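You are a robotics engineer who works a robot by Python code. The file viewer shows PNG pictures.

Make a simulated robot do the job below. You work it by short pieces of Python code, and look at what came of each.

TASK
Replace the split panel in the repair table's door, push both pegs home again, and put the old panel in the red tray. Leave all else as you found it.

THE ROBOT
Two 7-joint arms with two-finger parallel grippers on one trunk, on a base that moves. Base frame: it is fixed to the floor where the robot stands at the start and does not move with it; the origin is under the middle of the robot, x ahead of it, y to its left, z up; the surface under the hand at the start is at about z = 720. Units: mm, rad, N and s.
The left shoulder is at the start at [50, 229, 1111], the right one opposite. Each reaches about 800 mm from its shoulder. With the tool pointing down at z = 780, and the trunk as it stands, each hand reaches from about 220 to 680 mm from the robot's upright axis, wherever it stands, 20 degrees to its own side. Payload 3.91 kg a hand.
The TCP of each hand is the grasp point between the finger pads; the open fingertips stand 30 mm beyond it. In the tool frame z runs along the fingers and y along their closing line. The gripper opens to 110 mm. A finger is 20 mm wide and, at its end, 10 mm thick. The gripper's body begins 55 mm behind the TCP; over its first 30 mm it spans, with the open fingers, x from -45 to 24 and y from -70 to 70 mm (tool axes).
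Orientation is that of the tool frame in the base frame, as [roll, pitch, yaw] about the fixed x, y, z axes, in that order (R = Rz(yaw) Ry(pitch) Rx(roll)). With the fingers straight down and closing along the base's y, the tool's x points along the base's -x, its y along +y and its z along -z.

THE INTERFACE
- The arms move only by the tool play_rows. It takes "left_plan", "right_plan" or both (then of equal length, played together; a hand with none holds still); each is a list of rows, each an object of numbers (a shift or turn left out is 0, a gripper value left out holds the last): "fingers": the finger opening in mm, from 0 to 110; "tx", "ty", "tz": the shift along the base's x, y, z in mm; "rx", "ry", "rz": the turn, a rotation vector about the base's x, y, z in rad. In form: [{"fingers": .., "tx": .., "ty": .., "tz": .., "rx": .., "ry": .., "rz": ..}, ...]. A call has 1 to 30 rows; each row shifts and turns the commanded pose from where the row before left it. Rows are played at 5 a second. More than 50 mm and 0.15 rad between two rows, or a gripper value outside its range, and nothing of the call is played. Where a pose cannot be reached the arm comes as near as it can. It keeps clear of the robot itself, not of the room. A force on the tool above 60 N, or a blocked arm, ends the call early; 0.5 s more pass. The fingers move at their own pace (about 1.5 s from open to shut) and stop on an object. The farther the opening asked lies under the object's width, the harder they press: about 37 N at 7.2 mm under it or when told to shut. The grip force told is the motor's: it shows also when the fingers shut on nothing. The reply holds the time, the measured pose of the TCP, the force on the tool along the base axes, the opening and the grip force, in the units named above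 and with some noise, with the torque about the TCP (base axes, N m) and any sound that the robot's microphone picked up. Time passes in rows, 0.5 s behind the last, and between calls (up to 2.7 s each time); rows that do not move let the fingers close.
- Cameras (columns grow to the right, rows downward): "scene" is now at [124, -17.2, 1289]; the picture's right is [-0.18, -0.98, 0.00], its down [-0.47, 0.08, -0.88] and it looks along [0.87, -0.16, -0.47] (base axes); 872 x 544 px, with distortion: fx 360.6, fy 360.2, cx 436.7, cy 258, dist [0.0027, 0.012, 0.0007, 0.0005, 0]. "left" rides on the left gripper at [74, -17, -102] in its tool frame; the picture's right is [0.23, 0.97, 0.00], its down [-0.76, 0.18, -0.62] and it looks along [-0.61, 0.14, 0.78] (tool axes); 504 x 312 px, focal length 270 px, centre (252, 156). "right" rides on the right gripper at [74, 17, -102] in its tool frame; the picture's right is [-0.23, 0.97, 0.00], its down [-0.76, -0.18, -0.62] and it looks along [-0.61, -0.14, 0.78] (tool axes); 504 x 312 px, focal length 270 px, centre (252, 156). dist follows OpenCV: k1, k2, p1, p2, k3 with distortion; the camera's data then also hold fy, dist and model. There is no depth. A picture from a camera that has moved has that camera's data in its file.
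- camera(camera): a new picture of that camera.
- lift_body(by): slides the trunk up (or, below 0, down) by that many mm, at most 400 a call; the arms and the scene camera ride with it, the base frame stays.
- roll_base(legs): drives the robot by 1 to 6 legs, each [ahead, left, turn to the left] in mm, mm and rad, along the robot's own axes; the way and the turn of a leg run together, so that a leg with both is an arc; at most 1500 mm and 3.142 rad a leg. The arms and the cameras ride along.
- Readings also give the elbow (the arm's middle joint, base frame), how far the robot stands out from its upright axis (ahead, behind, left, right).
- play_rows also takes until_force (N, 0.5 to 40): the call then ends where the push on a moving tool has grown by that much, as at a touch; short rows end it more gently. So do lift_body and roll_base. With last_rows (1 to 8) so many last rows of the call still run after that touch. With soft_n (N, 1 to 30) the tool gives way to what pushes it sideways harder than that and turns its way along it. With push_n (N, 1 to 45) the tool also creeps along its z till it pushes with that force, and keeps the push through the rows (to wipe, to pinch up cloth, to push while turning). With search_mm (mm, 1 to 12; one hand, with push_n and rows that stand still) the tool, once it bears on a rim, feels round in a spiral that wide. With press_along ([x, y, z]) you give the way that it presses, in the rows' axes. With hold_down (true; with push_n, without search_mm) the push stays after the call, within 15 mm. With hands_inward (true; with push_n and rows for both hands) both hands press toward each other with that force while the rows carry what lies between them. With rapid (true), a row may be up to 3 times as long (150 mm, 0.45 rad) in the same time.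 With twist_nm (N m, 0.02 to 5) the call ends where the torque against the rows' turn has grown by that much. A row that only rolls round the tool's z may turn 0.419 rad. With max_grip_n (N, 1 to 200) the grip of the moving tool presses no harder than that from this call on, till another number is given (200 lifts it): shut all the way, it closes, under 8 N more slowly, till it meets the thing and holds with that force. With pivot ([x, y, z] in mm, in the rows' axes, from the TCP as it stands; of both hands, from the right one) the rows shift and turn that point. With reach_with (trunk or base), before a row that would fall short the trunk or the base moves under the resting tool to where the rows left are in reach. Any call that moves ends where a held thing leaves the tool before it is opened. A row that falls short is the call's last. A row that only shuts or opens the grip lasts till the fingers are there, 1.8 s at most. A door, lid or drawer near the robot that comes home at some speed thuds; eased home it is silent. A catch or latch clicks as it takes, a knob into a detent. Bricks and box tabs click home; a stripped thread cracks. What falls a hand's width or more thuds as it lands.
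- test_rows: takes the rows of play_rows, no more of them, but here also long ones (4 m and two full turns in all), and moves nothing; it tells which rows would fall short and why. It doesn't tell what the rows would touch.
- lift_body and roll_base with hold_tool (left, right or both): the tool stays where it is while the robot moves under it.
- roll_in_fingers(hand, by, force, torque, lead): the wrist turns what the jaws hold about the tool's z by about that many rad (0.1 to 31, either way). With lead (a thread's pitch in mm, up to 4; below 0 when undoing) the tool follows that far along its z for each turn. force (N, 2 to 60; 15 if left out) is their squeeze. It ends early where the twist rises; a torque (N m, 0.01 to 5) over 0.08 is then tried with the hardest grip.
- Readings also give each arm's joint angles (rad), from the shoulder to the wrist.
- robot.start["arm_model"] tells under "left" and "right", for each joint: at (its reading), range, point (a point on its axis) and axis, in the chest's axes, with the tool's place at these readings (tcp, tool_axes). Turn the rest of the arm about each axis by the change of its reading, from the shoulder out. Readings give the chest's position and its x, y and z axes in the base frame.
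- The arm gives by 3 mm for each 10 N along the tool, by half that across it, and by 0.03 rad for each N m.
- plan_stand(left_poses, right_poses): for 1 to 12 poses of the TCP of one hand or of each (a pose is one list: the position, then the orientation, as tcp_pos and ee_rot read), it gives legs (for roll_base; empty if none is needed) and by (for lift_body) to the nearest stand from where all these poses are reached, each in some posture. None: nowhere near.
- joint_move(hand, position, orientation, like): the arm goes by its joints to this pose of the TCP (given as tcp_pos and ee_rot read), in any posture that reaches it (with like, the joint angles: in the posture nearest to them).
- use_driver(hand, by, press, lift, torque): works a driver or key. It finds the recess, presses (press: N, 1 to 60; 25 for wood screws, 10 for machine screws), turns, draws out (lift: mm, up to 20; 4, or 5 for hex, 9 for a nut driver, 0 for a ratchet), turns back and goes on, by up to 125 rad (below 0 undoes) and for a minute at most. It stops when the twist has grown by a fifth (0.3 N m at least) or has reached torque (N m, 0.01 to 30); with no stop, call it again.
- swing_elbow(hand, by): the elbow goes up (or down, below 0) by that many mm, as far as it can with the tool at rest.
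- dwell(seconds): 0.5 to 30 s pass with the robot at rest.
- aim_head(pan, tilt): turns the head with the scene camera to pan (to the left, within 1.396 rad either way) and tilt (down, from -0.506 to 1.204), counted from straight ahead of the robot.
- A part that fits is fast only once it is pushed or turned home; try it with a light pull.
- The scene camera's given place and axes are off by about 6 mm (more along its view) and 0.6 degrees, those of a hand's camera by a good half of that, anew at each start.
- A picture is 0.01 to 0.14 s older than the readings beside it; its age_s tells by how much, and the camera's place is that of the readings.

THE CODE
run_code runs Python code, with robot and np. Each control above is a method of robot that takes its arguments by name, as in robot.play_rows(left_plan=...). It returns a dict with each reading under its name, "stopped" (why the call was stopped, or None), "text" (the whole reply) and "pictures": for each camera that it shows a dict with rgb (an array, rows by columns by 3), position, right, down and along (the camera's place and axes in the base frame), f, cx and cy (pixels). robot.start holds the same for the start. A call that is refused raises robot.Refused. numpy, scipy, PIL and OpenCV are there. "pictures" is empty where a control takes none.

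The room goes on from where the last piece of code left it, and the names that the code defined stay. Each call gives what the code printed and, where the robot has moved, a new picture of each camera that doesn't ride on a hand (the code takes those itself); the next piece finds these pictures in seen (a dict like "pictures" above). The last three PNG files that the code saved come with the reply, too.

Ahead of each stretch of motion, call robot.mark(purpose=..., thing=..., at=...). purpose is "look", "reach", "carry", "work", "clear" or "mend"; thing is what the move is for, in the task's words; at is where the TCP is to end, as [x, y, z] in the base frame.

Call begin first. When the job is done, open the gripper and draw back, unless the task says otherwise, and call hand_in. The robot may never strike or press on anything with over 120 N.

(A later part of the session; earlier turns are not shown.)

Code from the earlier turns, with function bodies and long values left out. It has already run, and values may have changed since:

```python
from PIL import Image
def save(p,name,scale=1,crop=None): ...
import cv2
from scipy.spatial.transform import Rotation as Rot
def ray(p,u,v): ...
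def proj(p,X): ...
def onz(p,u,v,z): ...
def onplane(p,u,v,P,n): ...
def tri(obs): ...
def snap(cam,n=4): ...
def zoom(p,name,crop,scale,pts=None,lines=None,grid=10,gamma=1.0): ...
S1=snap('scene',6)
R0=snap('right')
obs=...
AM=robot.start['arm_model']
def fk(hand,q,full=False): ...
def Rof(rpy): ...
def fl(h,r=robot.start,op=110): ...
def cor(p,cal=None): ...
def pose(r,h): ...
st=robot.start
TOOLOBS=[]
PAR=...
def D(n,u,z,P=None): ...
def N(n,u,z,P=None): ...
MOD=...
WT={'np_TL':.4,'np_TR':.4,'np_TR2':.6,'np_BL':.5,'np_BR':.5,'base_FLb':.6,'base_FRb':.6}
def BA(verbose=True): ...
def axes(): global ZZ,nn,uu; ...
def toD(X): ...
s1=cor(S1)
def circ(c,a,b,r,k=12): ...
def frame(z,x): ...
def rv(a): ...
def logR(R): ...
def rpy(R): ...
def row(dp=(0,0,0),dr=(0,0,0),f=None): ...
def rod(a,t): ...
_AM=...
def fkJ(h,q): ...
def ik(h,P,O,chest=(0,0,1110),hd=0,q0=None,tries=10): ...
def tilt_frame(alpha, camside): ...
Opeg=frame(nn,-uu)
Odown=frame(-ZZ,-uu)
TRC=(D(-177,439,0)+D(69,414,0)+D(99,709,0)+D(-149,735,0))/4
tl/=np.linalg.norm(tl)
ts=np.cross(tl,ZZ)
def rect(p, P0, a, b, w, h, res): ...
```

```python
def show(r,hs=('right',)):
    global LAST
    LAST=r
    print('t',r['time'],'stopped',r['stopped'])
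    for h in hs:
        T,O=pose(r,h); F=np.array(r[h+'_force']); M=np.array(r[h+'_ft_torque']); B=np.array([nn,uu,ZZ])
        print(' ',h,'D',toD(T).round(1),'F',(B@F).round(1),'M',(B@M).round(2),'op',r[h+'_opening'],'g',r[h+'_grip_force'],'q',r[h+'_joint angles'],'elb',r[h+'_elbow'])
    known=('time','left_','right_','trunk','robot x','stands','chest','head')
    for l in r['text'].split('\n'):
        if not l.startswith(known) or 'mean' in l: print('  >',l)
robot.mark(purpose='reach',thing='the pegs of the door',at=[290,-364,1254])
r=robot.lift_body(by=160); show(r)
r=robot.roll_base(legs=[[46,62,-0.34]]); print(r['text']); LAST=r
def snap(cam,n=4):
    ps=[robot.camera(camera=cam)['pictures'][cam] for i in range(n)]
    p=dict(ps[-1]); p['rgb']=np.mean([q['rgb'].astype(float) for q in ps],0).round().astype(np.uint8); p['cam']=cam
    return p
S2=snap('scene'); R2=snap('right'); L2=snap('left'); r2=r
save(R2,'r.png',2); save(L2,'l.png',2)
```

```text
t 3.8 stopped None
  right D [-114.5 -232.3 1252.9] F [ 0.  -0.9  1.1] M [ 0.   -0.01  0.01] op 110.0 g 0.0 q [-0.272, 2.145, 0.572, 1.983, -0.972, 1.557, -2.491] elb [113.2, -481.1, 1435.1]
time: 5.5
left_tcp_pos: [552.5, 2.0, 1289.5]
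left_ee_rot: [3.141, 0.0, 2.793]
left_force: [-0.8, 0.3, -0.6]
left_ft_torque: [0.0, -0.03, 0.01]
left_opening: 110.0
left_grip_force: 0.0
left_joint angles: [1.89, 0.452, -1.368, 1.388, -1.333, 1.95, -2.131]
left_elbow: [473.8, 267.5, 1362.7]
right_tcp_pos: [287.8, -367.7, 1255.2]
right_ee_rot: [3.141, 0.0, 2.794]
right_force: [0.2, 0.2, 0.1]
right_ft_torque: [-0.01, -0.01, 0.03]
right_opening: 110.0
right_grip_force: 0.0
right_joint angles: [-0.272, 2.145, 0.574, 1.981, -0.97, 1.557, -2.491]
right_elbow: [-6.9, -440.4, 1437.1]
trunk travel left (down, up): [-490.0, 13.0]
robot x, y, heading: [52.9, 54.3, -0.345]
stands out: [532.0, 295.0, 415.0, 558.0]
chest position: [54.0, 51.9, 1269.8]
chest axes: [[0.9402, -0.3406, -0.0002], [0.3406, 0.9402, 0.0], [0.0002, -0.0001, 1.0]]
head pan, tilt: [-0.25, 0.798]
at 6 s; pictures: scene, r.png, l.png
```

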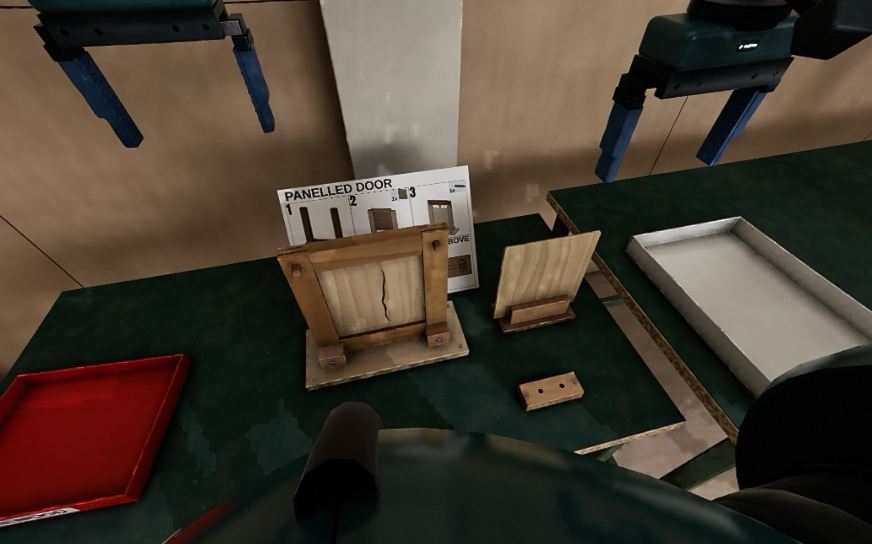

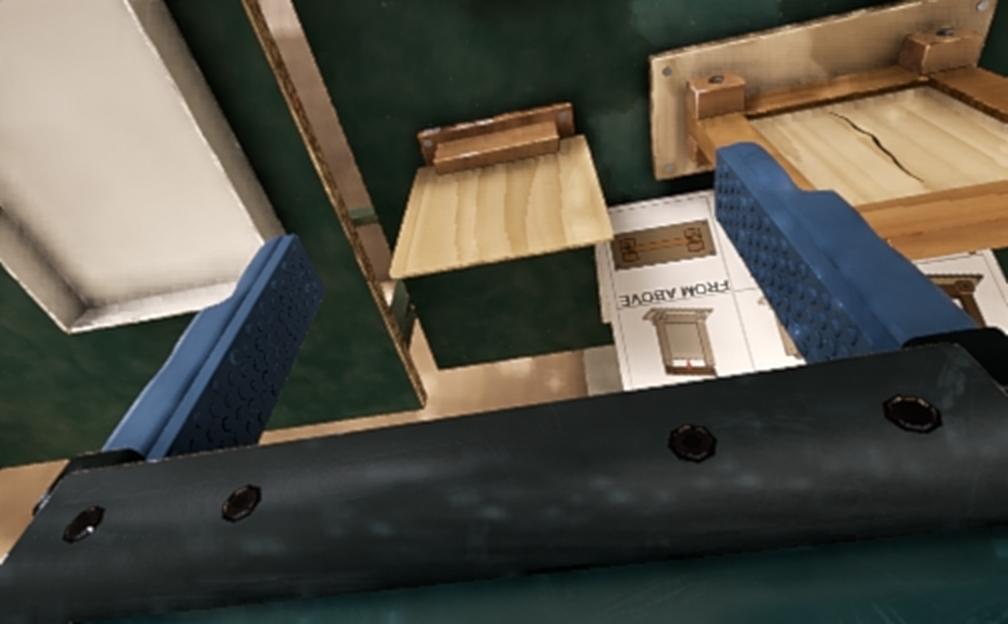

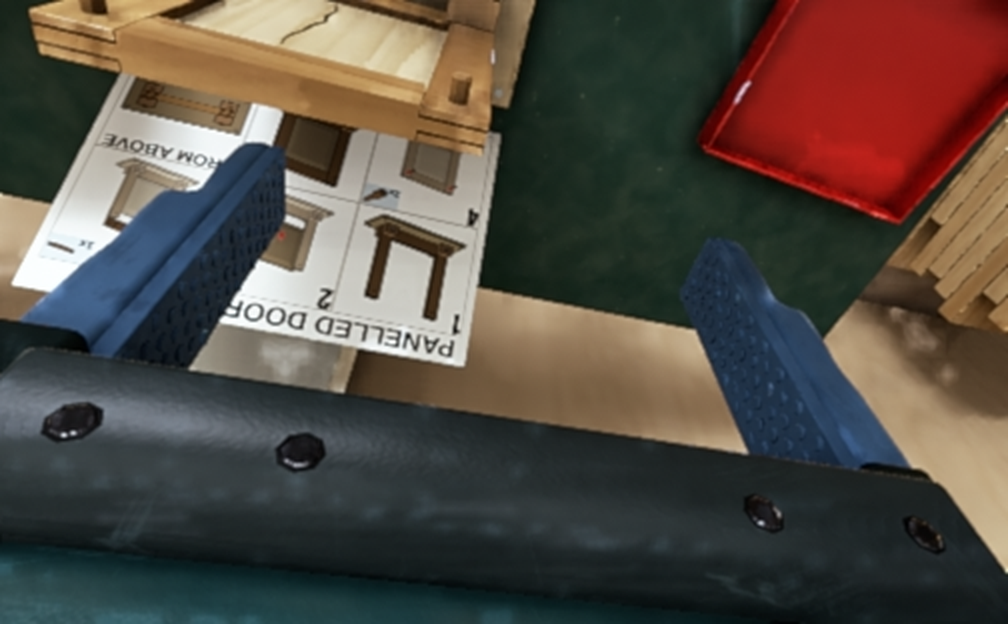

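```python
PAR.update(th=23.3,pgu=112.5,pgz=1014,pgl=17.5)
def doorlines():
    P=PAR; L=[]
    for s in (1,-1):
        for u in (P['iw'],P['ow']):
            L+=[(D(0,s*u,P['zb']),D(0,s*u,P['top'])),(D(0,s*u,P['top']),D(P['th'],s*u,P['top']))]
        for n in (0,-P['pgl']): L+=circ(D(n,s*P['pgu'],P['pgz']),uu,ZZ,6.5)
    for n in (0,P['th']): L.append((D(n,P['ow'],P['top']),D(n,-P['ow'],P['top'])))
    for z in (P['zb'],P['zt']): L.append((D(0,P['iw'],z),D(0,-P['iw'],z)))
    return L
def modpts(): 
    env=dict(PAR,D=D,N=N,np=np); return [eval(v,env) for v in MOD.values()]
zoom(cor(L2),'a.png',(0,0,280,95),6,pts=modpts(),lines=doorlines())
zoom(cor(R2),'b.png',(185,0,504,150),5,pts=modpts(),lines=doorlines())
zoom(cor(S2),'c.png',(270,210,610,420),5,pts=modpts(),gamma=.75)
```

```text
at 6 s; pictures: a.png, b.png, c.png
```

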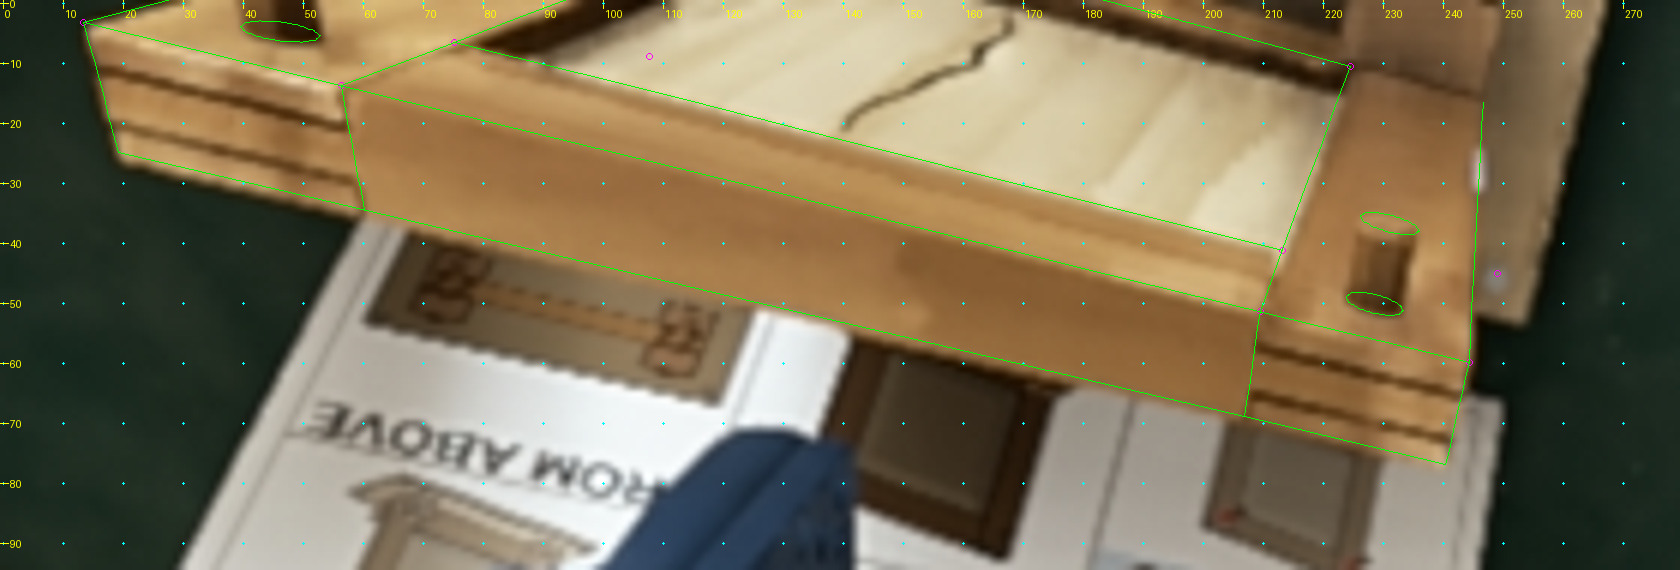

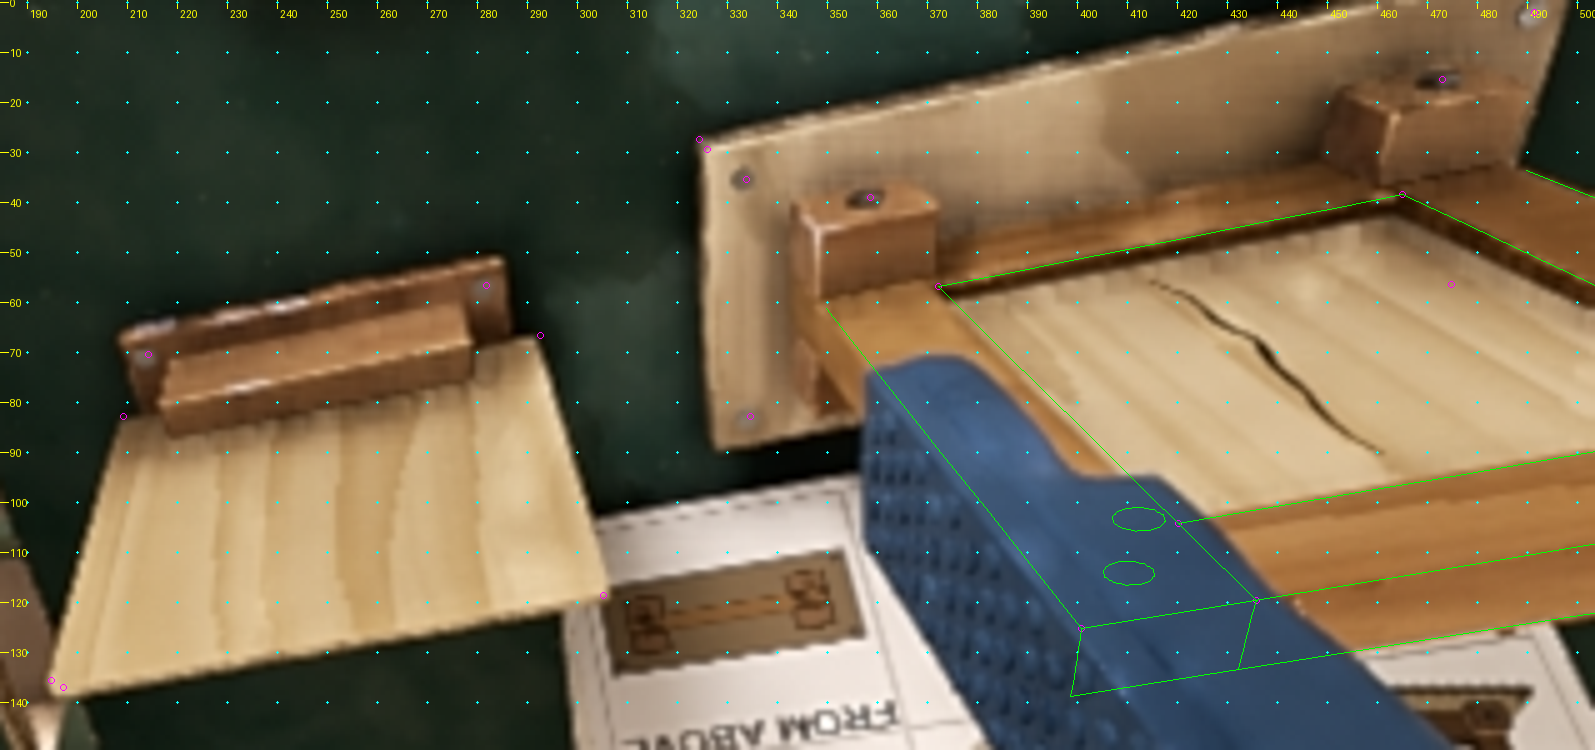

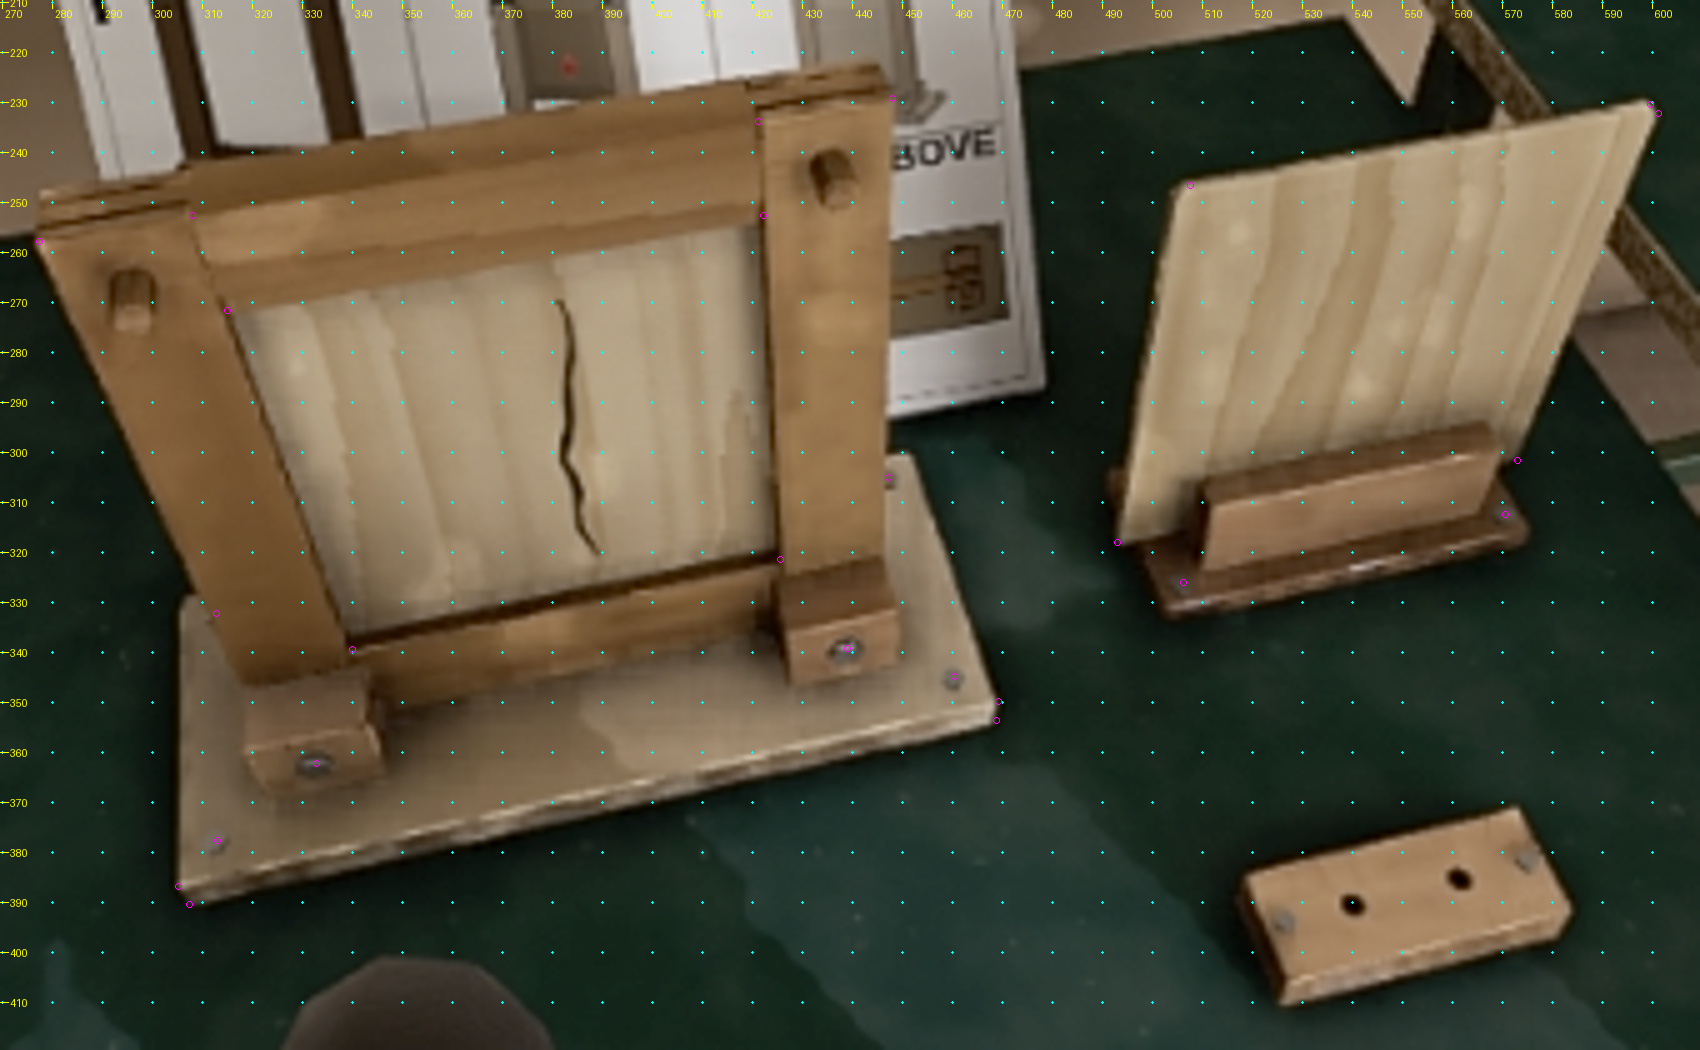

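```python
def add(p,**kw):
    for k,(u,v) in kw.items(): obs.setdefault(k,[]).append((p,u,v))
PAR.update(hn=-181,hu=-300,hd=22.5,hz=744,th=24)
MOD.update(hole1='D(hn,hu+hd,hz)',hole2='D(hn,hu-hd,hz)',outb_L='D(th,ow,top)',outb_R='D(th,-ow,top)',topb_L='D(th,iw,top)',topb_R='D(th,-iw,top)',
  pegL0='D(0,pgu,pgz)',pegR0='D(0,-pgu,pgz)',pegL1='D(-pgl,pgu,pgz)',pegR1='D(-pgl,-pgu,pgz)')
add(S1,hole1=(609.5,376.2),hole2=(640.3,379.4),pegL0=(363.6,143.6),pegL1=(360.9,149.2),pegR0=(522.8,151.3),pegR1=(523.3,157.4))
add(S2,hole1=(540.1,390.4),hole2=(561.4,385.2),scr_FL=(312.8,378.2),scr_FR=(460.2,345.3),scr_BR=(447,305.5),bolt_L=(332.3,362.4),bolt_R=(438.7,339.6),rack_L=(506.3,326.3),rack_R=(570.4,312.8),
    base_FL=(305.2,387.5),base_FR=(469.3,350),out_L=(276.5,257.8),out_R=(448.2,229.5),outb_L=(277.5,247.8),outb_R=(445.3,221.3),top_R=(421.7,234),in_TR=(422.3,253.5),in_TL=(315,272.3),pegL1=(296.2,273.3),pegR1=(436.8,248.2),np_BL=(493,318.3))
add(R2,scr_FR=(332.9,35.3),scr_BR=(334,83.3),scr_FL=(490.6,3),bolt_R=(357.6,39.2),bolt_L=(472,15.7),rack_L=(281.2,57.2),rack_R=(213.7,71),np_BL=(292,67),np_BR=(208.8,83),np_TR=(196.5,138.8),np_TL=(305,119.3))
add(L2,out_R=(13.2,3.4),outb_R=(18.7,26),out_L=(244.5,60),outb_L=(240.7,77.5),topb_R=(60,35.5),topb_L=(207.3,69.5),scr_BL=(248.7,45.6),pegL0=(229.2,49.8),pegL1=(230.9,37.7),pegR0=(46,4.6))
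for k in ('np_TL','np_TR','np_TR2'): WT[k]=.2
BA(False)
qpeg=[0.03,0.4,-0.62,1.95,-1.0,-0.8,-0.35]
def chest(r): return np.array(r['chest position']),r['robot x, y, heading'][2]
axes(); Opeg=frame(nn,-uu); Odown=frame(-ZZ,-uu)
def simpath(h,poses,r=None):
    # least-motion following of a list of poses
    r=r or LAST; c,hd=chest(r); Rb=rv([0,0,hd]); q=np.array(r[h+'_joint angles']); rg=_AM[h]['rg']; mid=rg.mean(1); hw=(rg[:,1]-rg[:,0])/2; out=[]
    for P,O in poses:
        Pc=Rb.T@(P-c); Oc=Rb.T@O
        for it in range(12):
            p,o,J,ps=fkJ(h,q); e=np.r_[(Pc-p)/300,logR(Oc@o.T)]; Ji=J.T@np.linalg.inv(J@J.T+1e-3*np.eye(6))
            q=np.clip(q+Ji@e+(np.eye(7)-Ji@J)@(-((q-mid)/hw)**7*.05),rg[:,0],rg[:,1])
        out.append((q.round(2),round(np.linalg.norm(e)*300,1),toD(Rb@ps[3]+c).round()))
    return out
c,hd=chest(LAST)
Ppre=D(-95,-112.5,1020)
sol=ik('right',Ppre,Opeg,c,hd,qpeg); print(sol)
q0=np.array(LAST['right_joint angles'])
for t in np.linspace(0,1,9):
    p,o,J,ps=fkJ('right',q0+(sol[1]-q0)*t); Rb=rv([0,0,hd]); print(round(t,2),toD(Rb@p+c).round(),(np.array([nn,uu,ZZ])@Rb@o[:,2]).round(2),toD(Rb@ps[3]+c).round())
T,O=pose(LAST,'right')
print(robot.test_rows(right_plan=[row(Ppre-T,logR(Opeg@O.T))])['text'])
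```

```text
dx=551.5(0.6) dy=-137.6(0.4) psi=-0.362(0.002) scn=-43.8(0.7) scn2=66.3(1.0) scu=154.9(0.4) scz=739.5(1.5) bn=-33.2(0.7) bu=110.1(0.4) bz=763.0(1.4) pn=-58.7(0.7) pu=170.3(0.5) pz=737.4(1.5) iw=89.4(0.2) zb=788.5(1.3) zt=993.4(1.0) top=1037.2(0.9) ow=134.8(0.3) px=434.8(1.7) py=-467.7(1.8) ppsi=-0.366(0.004) rn=-27.3(2.0) ru=79.7(0.5) rz=734.1(2.2) pw=100.2(1.0) pzb=734.2(3.4) pzt=958.2(2.8) ch=4.8(1.6) lean=0.021(0.010) fo=1.1(0.3) fz=30.0(0.7) fw=9.5(0.2) tz=720.5(1.8) ro=-0.147(1.294) th=24.1(0.4) pgu=112.4(0.3) pgz=1014.8(0.9) pgl=16.1(0.6) hn=-178.4(2.7) hu=-300.3(2.5) hd=22.6(0.5) hz=741.8(5.5)
scene [ -3.7   3.  -13.2] [ 0.09 -0.03  0.44]
right [-2.6  1.   3.6] [-0.09  0.56 -0.38]
left [-0.4  0.2  5.9] [-0.08  0.08  0.31]
(0.4, array([-0.08,  0.39, -0.73,  2.11, -1.16, -0.87, -0.27]), array([ -20., -277.,  978.]))
0.0 [-164. -307. 1254.] [ 0.  0. -1.] [-410. -480. 1436.]
0.12 [-134. -310. 1203.] [ 0.15  0.32 -0.93] [-428. -514. 1377.]
0.25 [-107. -304. 1158.] [ 0.33  0.56 -0.76] [-444. -533. 1311.]
0.38 [ -84. -291. 1119.] [ 0.52  0.67 -0.53] [-459. -536. 1242.]
0.5 [ -69. -271. 1085.] [ 0.69  0.67 -0.29] [-470. -522. 1174.]
0.62 [ -61. -243. 1057.] [ 0.82  0.56 -0.09] [-479. -493. 1110.]
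0.75 [ -62. -207. 1035.] [0.92 0.38 0.03] [-484. -450. 1054.]
0.88 [ -74. -163. 1022.] [0.98 0.18 0.06] [-486. -396. 1009.]
1.0 [ -95. -112. 1021.] [ 1. -0.  0.] [-485. -333.  978.]
right hand would fall short: row 1 (row 1: joint 1, 2, 4 at its end (1 is at the shoulder); short by 121.0 mm and 0.803 rad; another posture of the arm reaches the last pose; with reach_with the robot looks for a place from which the rows are in reach)
at 6 s; pictures: scene
```

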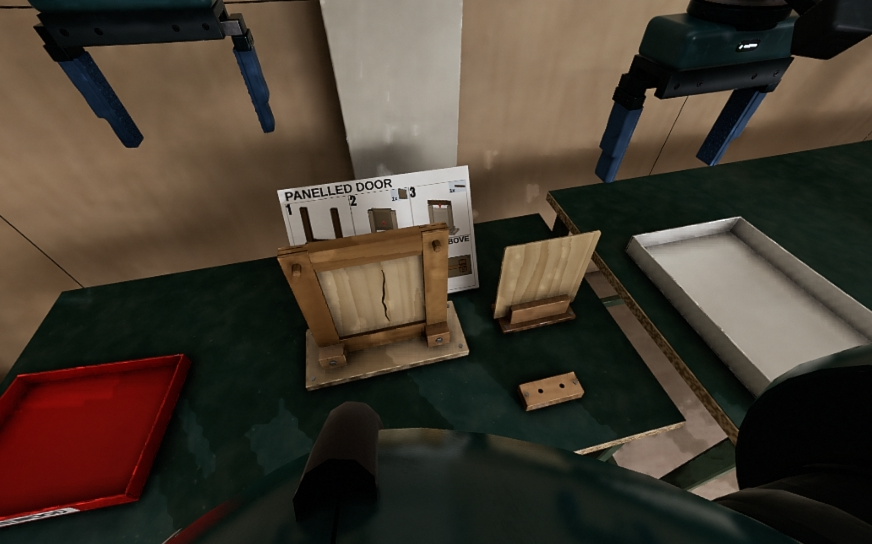

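```python
robot.mark(purpose='reach',thing='the right peg',at=D(-32,-112.4,1014.8).tolist())
Ppre=D(-100,-112.4,1015)
r=robot.joint_move(hand='right',position=Ppre.tolist(),orientation=rpy(Opeg),like=[float(v) for v in sol[1]]); show(r)
print(r['chest position'],logR(pose(r,'right')[1]@Opeg.T))
R3=snap('right'); S3=snap('scene'); r3=r
zoom(cor(R3),'a.png',(0,0,504,312),3,lines=doorlines(),grid=20)
```

```text
t 10.0 stopped None
  right D [-100.1 -113.7 1014.1] F [ 0.1 -0.2 -0.2] M [ 0.01 -0.03  0.  ] op 110.0 g 0.1 q [0.529, 0.686, -1.445, 2.103, -0.979, -1.415, 0.077] elb [83.5, -394.0, 1054.1]
[54.0, 52.2, 1268.6] [ 0.001 -0.003  0.002]
at 10 s; pictures: scene, a.png
```

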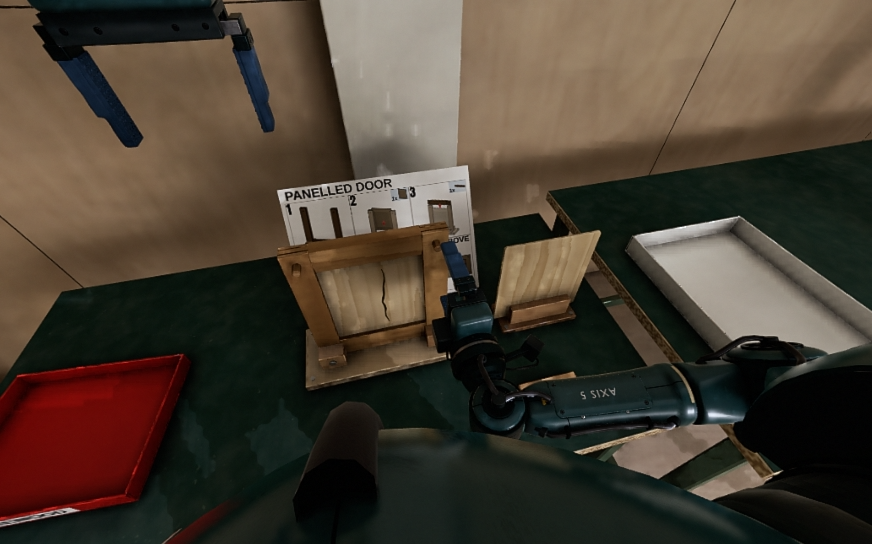

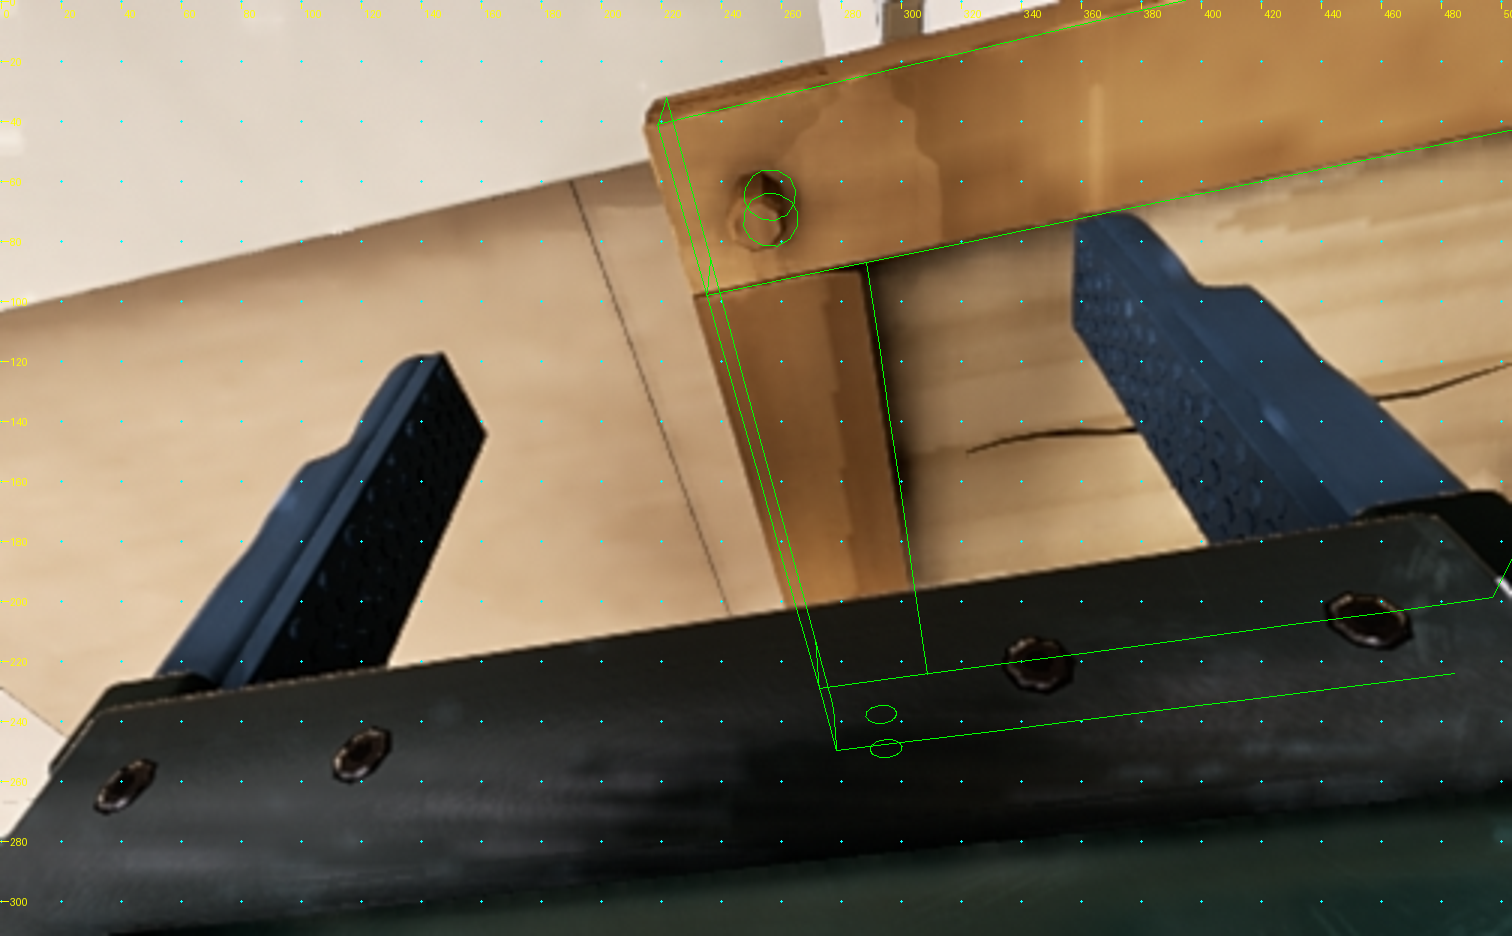

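```python
zoom(R3,'a.png',(205,20,315,110),12,gamma=.8)
zoom(cor(S3),'b.png',(405,210,500,310),10,gamma=.7,lines=fl('right',r3,112))
```

```text
at 10 s; pictures: a.png, b.png
```

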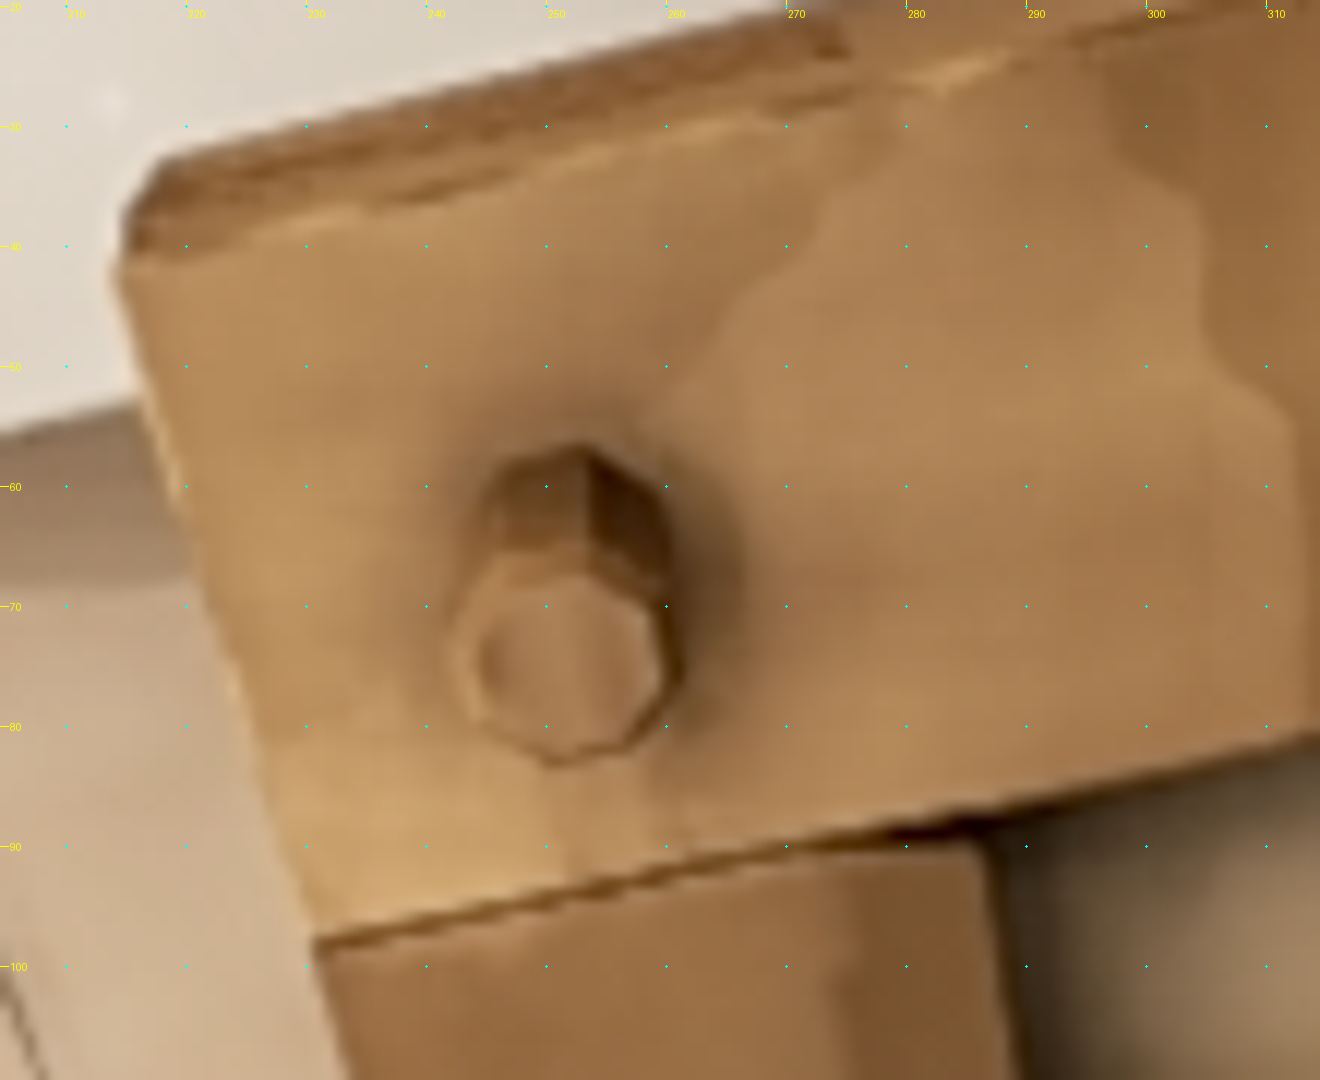

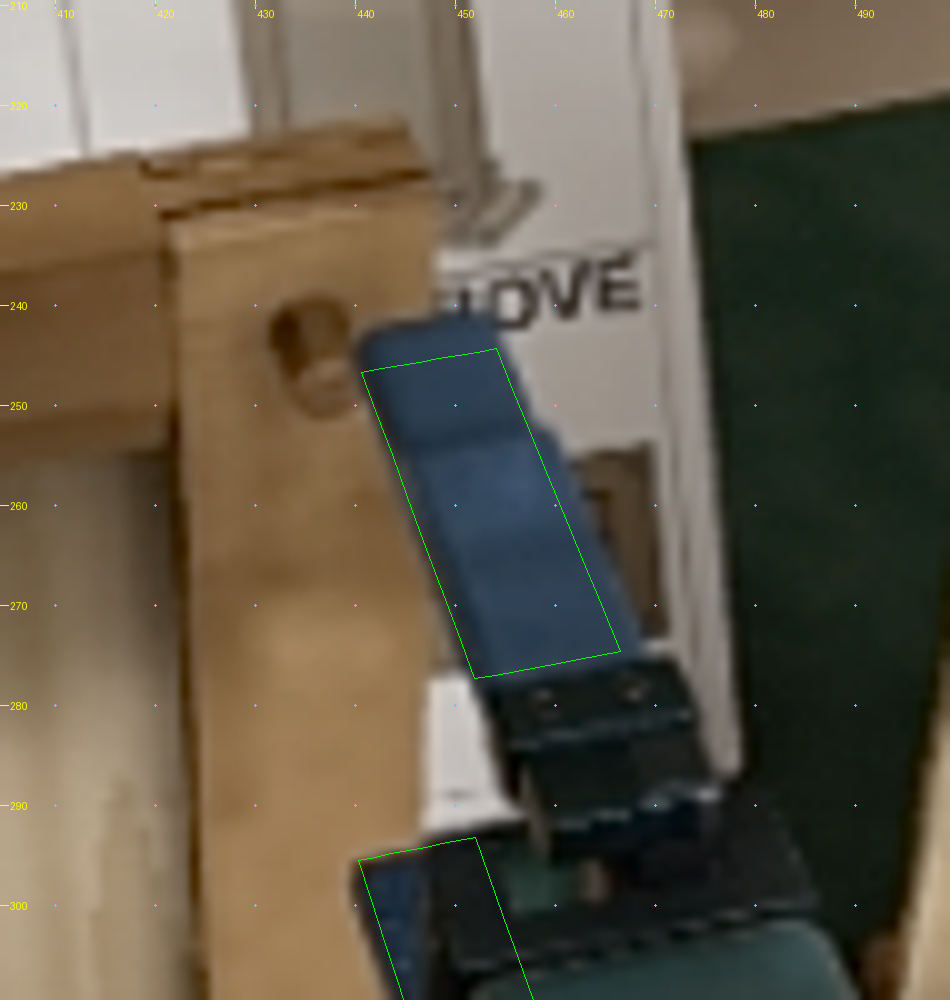

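```python
add(R3,pegR1=(251.8,74.9),pegR0=(252.2,65),out_R=(213.5,41.5),top_R=(230.7,98.4),in_TR=(286.3,87.6),outb_R=(218,32.5))
TOOLOBS.append((S3,pose(r3,'right'),(-1,1,110),439.3,295.8))
TOOLOBS.append((S3,pose(r3,'right'),(-1,-1,110),439.8,247))
BA(False); axes(); Opeg=frame(nn,-uu); Odown=frame(-ZZ,-uu)
print([ (k,(proj(cor(R3),eval(MOD[k],dict(PAR,D=D,N=N)))-obs[k][-1][1:]).round(1)) for k in ('pegR1','pegR0','out_R','top_R','in_TR')])
print(toD(onplane(cor(R3),251.8,74.9,D(-PAR['pgl'],0,0),nn)))
CMD={'right':[Ppre.copy(),Rof(rpy(frame(nn,-uu)))],'left':list(pose(LAST,'left'))}
def seg(P0,O0,P1,O1,step=40,rstep=.13,n=None):
    w=logR(O1@O0.T); n=n or int(max(1,np.ceil(np.linalg.norm(P1-P0)/step),np.ceil(np.linalg.norm(w)/rstep)))
    return [(P0+(P1-P0)*k/n,rv(w*k/n)@O0) for k in range(1,n+1)]
def torows(h,poses,fs=None):
    P,O=CMD[h]; rows=[]
    for i,(P1,O1) in enumerate(poses):
        f=None if fs is None else (fs[i] if hasattr(fs,'__len__') else fs)
        rows.append(row(P1-P,logR(O1@O.T),f)); P,O=P1,O1
    return rows
def play(h,poses,fs=None,quiet=False,**kw):
    global LAST
    rows=torows(h,poses,fs); r=robot.play_rows(**{h+'_plan':rows},**kw); LAST=r
    CMD[h]=list(poses[-1]) if not r['stopped'] else list(pose(r,h))
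    if not quiet:
        show(r,(h,)); T,O=pose(r,h); B=np.array([nn,uu,ZZ]); print('   off cmd',(B@(T-poses[-1][0])).round(1),(B@logR(O@poses[-1][1].T)).round(3),'chest',r['chest position'])
    return r
def go(h,P,O=None,f=None,step=40,rstep=.13,n=None,hold=0,**kw):
    O=CMD[h][1] if O is None else O
    ps=seg(*CMD[h],np.array(P,float),O,step,rstep,n); ps+= [ps[-1]]*hold
    return play(h,ps,f,**kw)
r=go('right',D(-53,-PAR['pgu'],PAR['pgz']),Opeg,f=30,n=5)
R4=snap('right'); r4=r
zoom(cor(R4),'a.png',(170,30,330,180),8,lines=doorlines()+fl('right',r,r['right_opening']+2),gamma=.8)
```

```text
dx=550.2(0.4) dy=-137.7(0.2) psi=-0.362(0.002) scn=-43.5(0.7) scn2=66.2(1.0) scu=154.4(0.4) scz=742.7(1.2) bn=-32.9(0.7) bu=109.8(0.3) bz=766.0(1.1) pn=-58.2(0.7) pu=169.8(0.5) pz=740.2(1.2) iw=89.3(0.2) zb=791.6(1.0) zt=995.3(0.4) top=1039.9(0.3) ow=134.7(0.2) px=433.9(1.6) py=-466.5(1.8) ppsi=-0.366(0.004) rn=-27.2(2.0) ru=79.3(0.5) rz=737.8(2.0) pw=99.8(1.0) pzb=737.7(3.2) pzt=960.7(2.6) ch=4.8(1.6) lean=0.021(0.009) fo=1.4(0.3) fz=29.0(0.4) fw=9.6(0.2) tz=722.7(1.8) ro=-0.166(1.290) th=24.2(0.4) pgu=112.1(0.2) pgz=1017.5(0.3) pgl=16.5(0.5) hn=-176.7(2.7) hu=-300.4(2.5) hd=22.6(0.5) hz=743.0(5.5)
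scene [ -3.    2.6 -14.4] [ 0.17 -0.06  0.41]
right [-2.4  1.6  2.6] [-0.08  0.59 -0.38]
left [-0.1  1.1  4.2] [ 0.01 -0.04  0.31]
[('pegR1', array([ 0.4, -0.9])), ('pegR0', array([-0.1,  0.5])), ('out_R', array([1.1, 0.2])), ('top_R', array([0.7, 0.2])), ('in_TR', array([-0.6, -0.2]))]
[ -16.521 -111.579 1017.874]
t 11.6 stopped None
  right D [ -51.9 -111.6 1017.5] F [-0.8  0.1  0.2] M [0.01 0.   0.02] op 30.4 g 0.3 q [0.59, 0.654, -1.381, 2.004, -0.887, -1.321, 0.086] elb [101.1, -394.7, 1055.7]
  > right joints allow a turn about the tool's z of: [3.491, -3.84]
   off cmd [ 1.1  0.5 -0. ] [0.005 0.003 0.002] chest [54.0, 52.2, 1268.6]
at 12 s; pictures: scene, a.png
```

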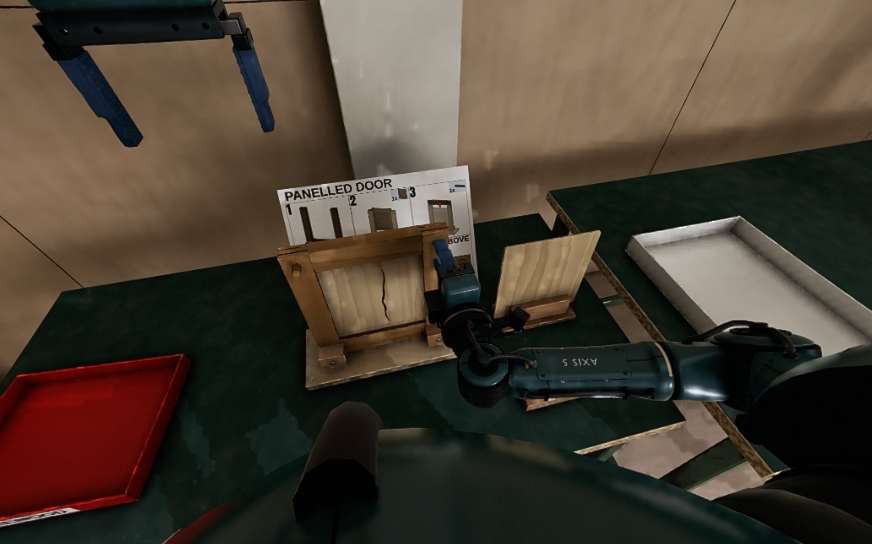

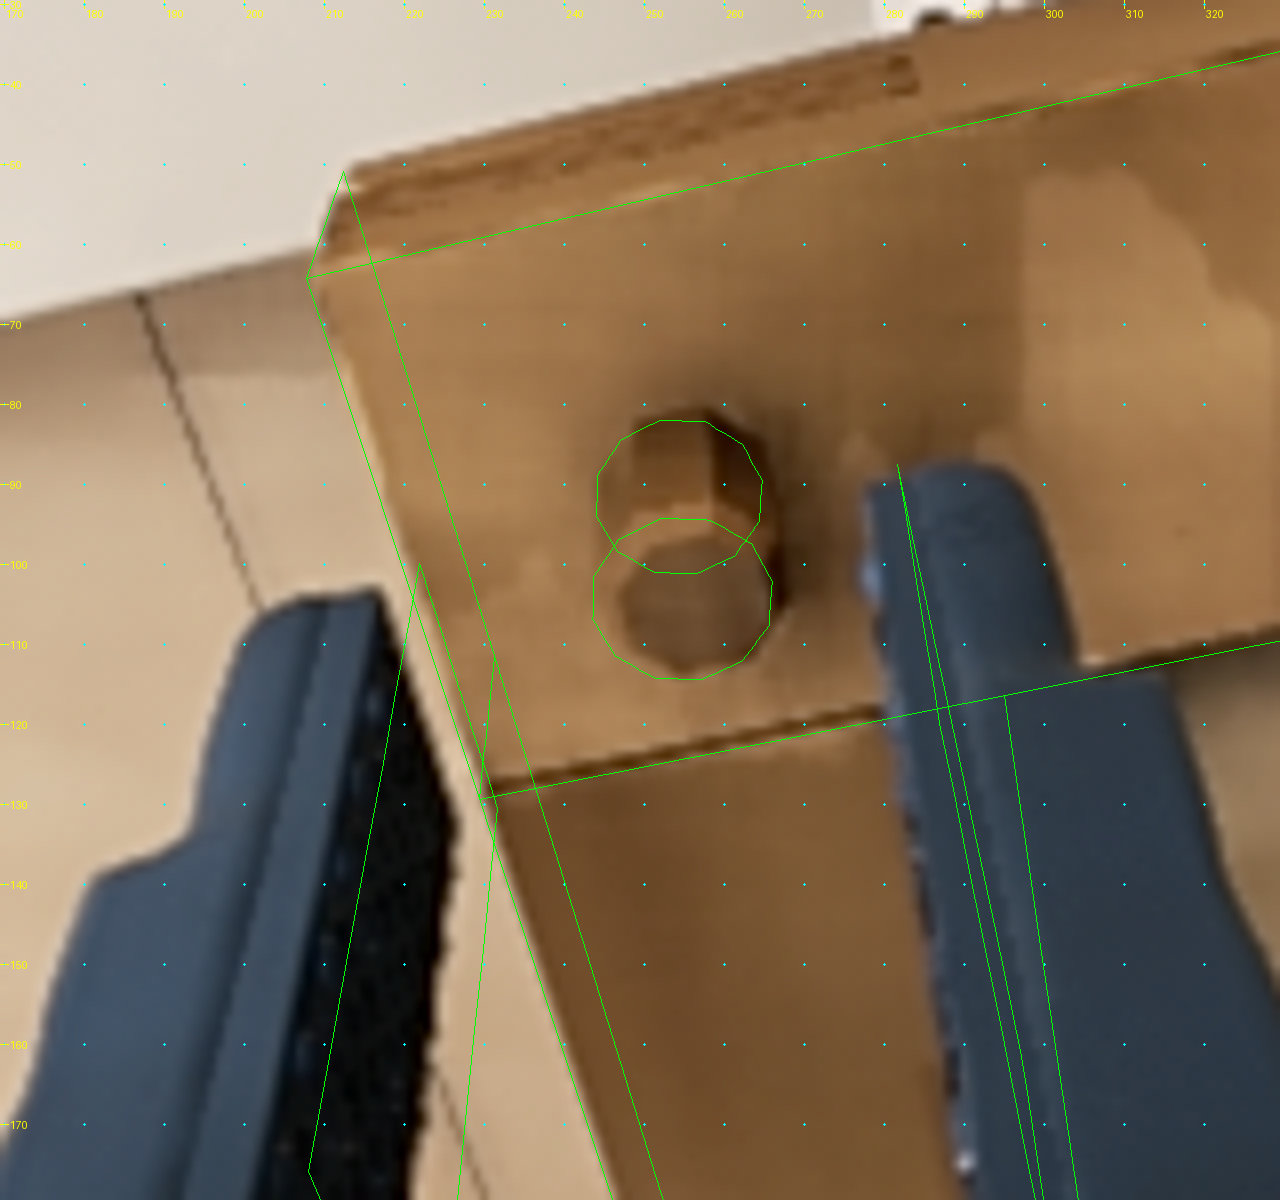

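```python
rr=robot.camera(camera='right'); print(rr.keys()); print(rr['text'])
for p,r_ in ((R0,st),(R2,r2),(R3,r3),(R4,r4)):
    T,O=pose(r_,'right'); print(O.T@(p['position']-T),O.T@p['right'],O.T@p['along'])
print(proj(cor(R4),[pose(r4,'right')[0]+pose(r4,'right')[1]@np.array([x,y,29]) for y in (-16.6,16.6) for x in (9.6,-9.6)]))
```

```text
dict_keys(['stopped', 'text', 'taken', 'pictures'])
taken
[  73.43    19.544 -101.242] [-0.228  0.974  0.002] [-0.606 -0.143  0.782]
[  74.155   17.439 -100.89 ] [-0.227  0.974  0.001] [-0.608 -0.143  0.781]
[  73.131   14.964 -103.624] [-0.226  0.974  0.001] [-0.605 -0.141  0.783]
[  74.06    16.661 -103.306] [-0.228  0.974  0.001] [-0.605 -0.142  0.783]
[[221.264 101.616]
 [230.747 131.022]
 [282.761  88.952]
 [287.79  120.183]]
at 12 s; pictures: none, as the robot has not moved
```

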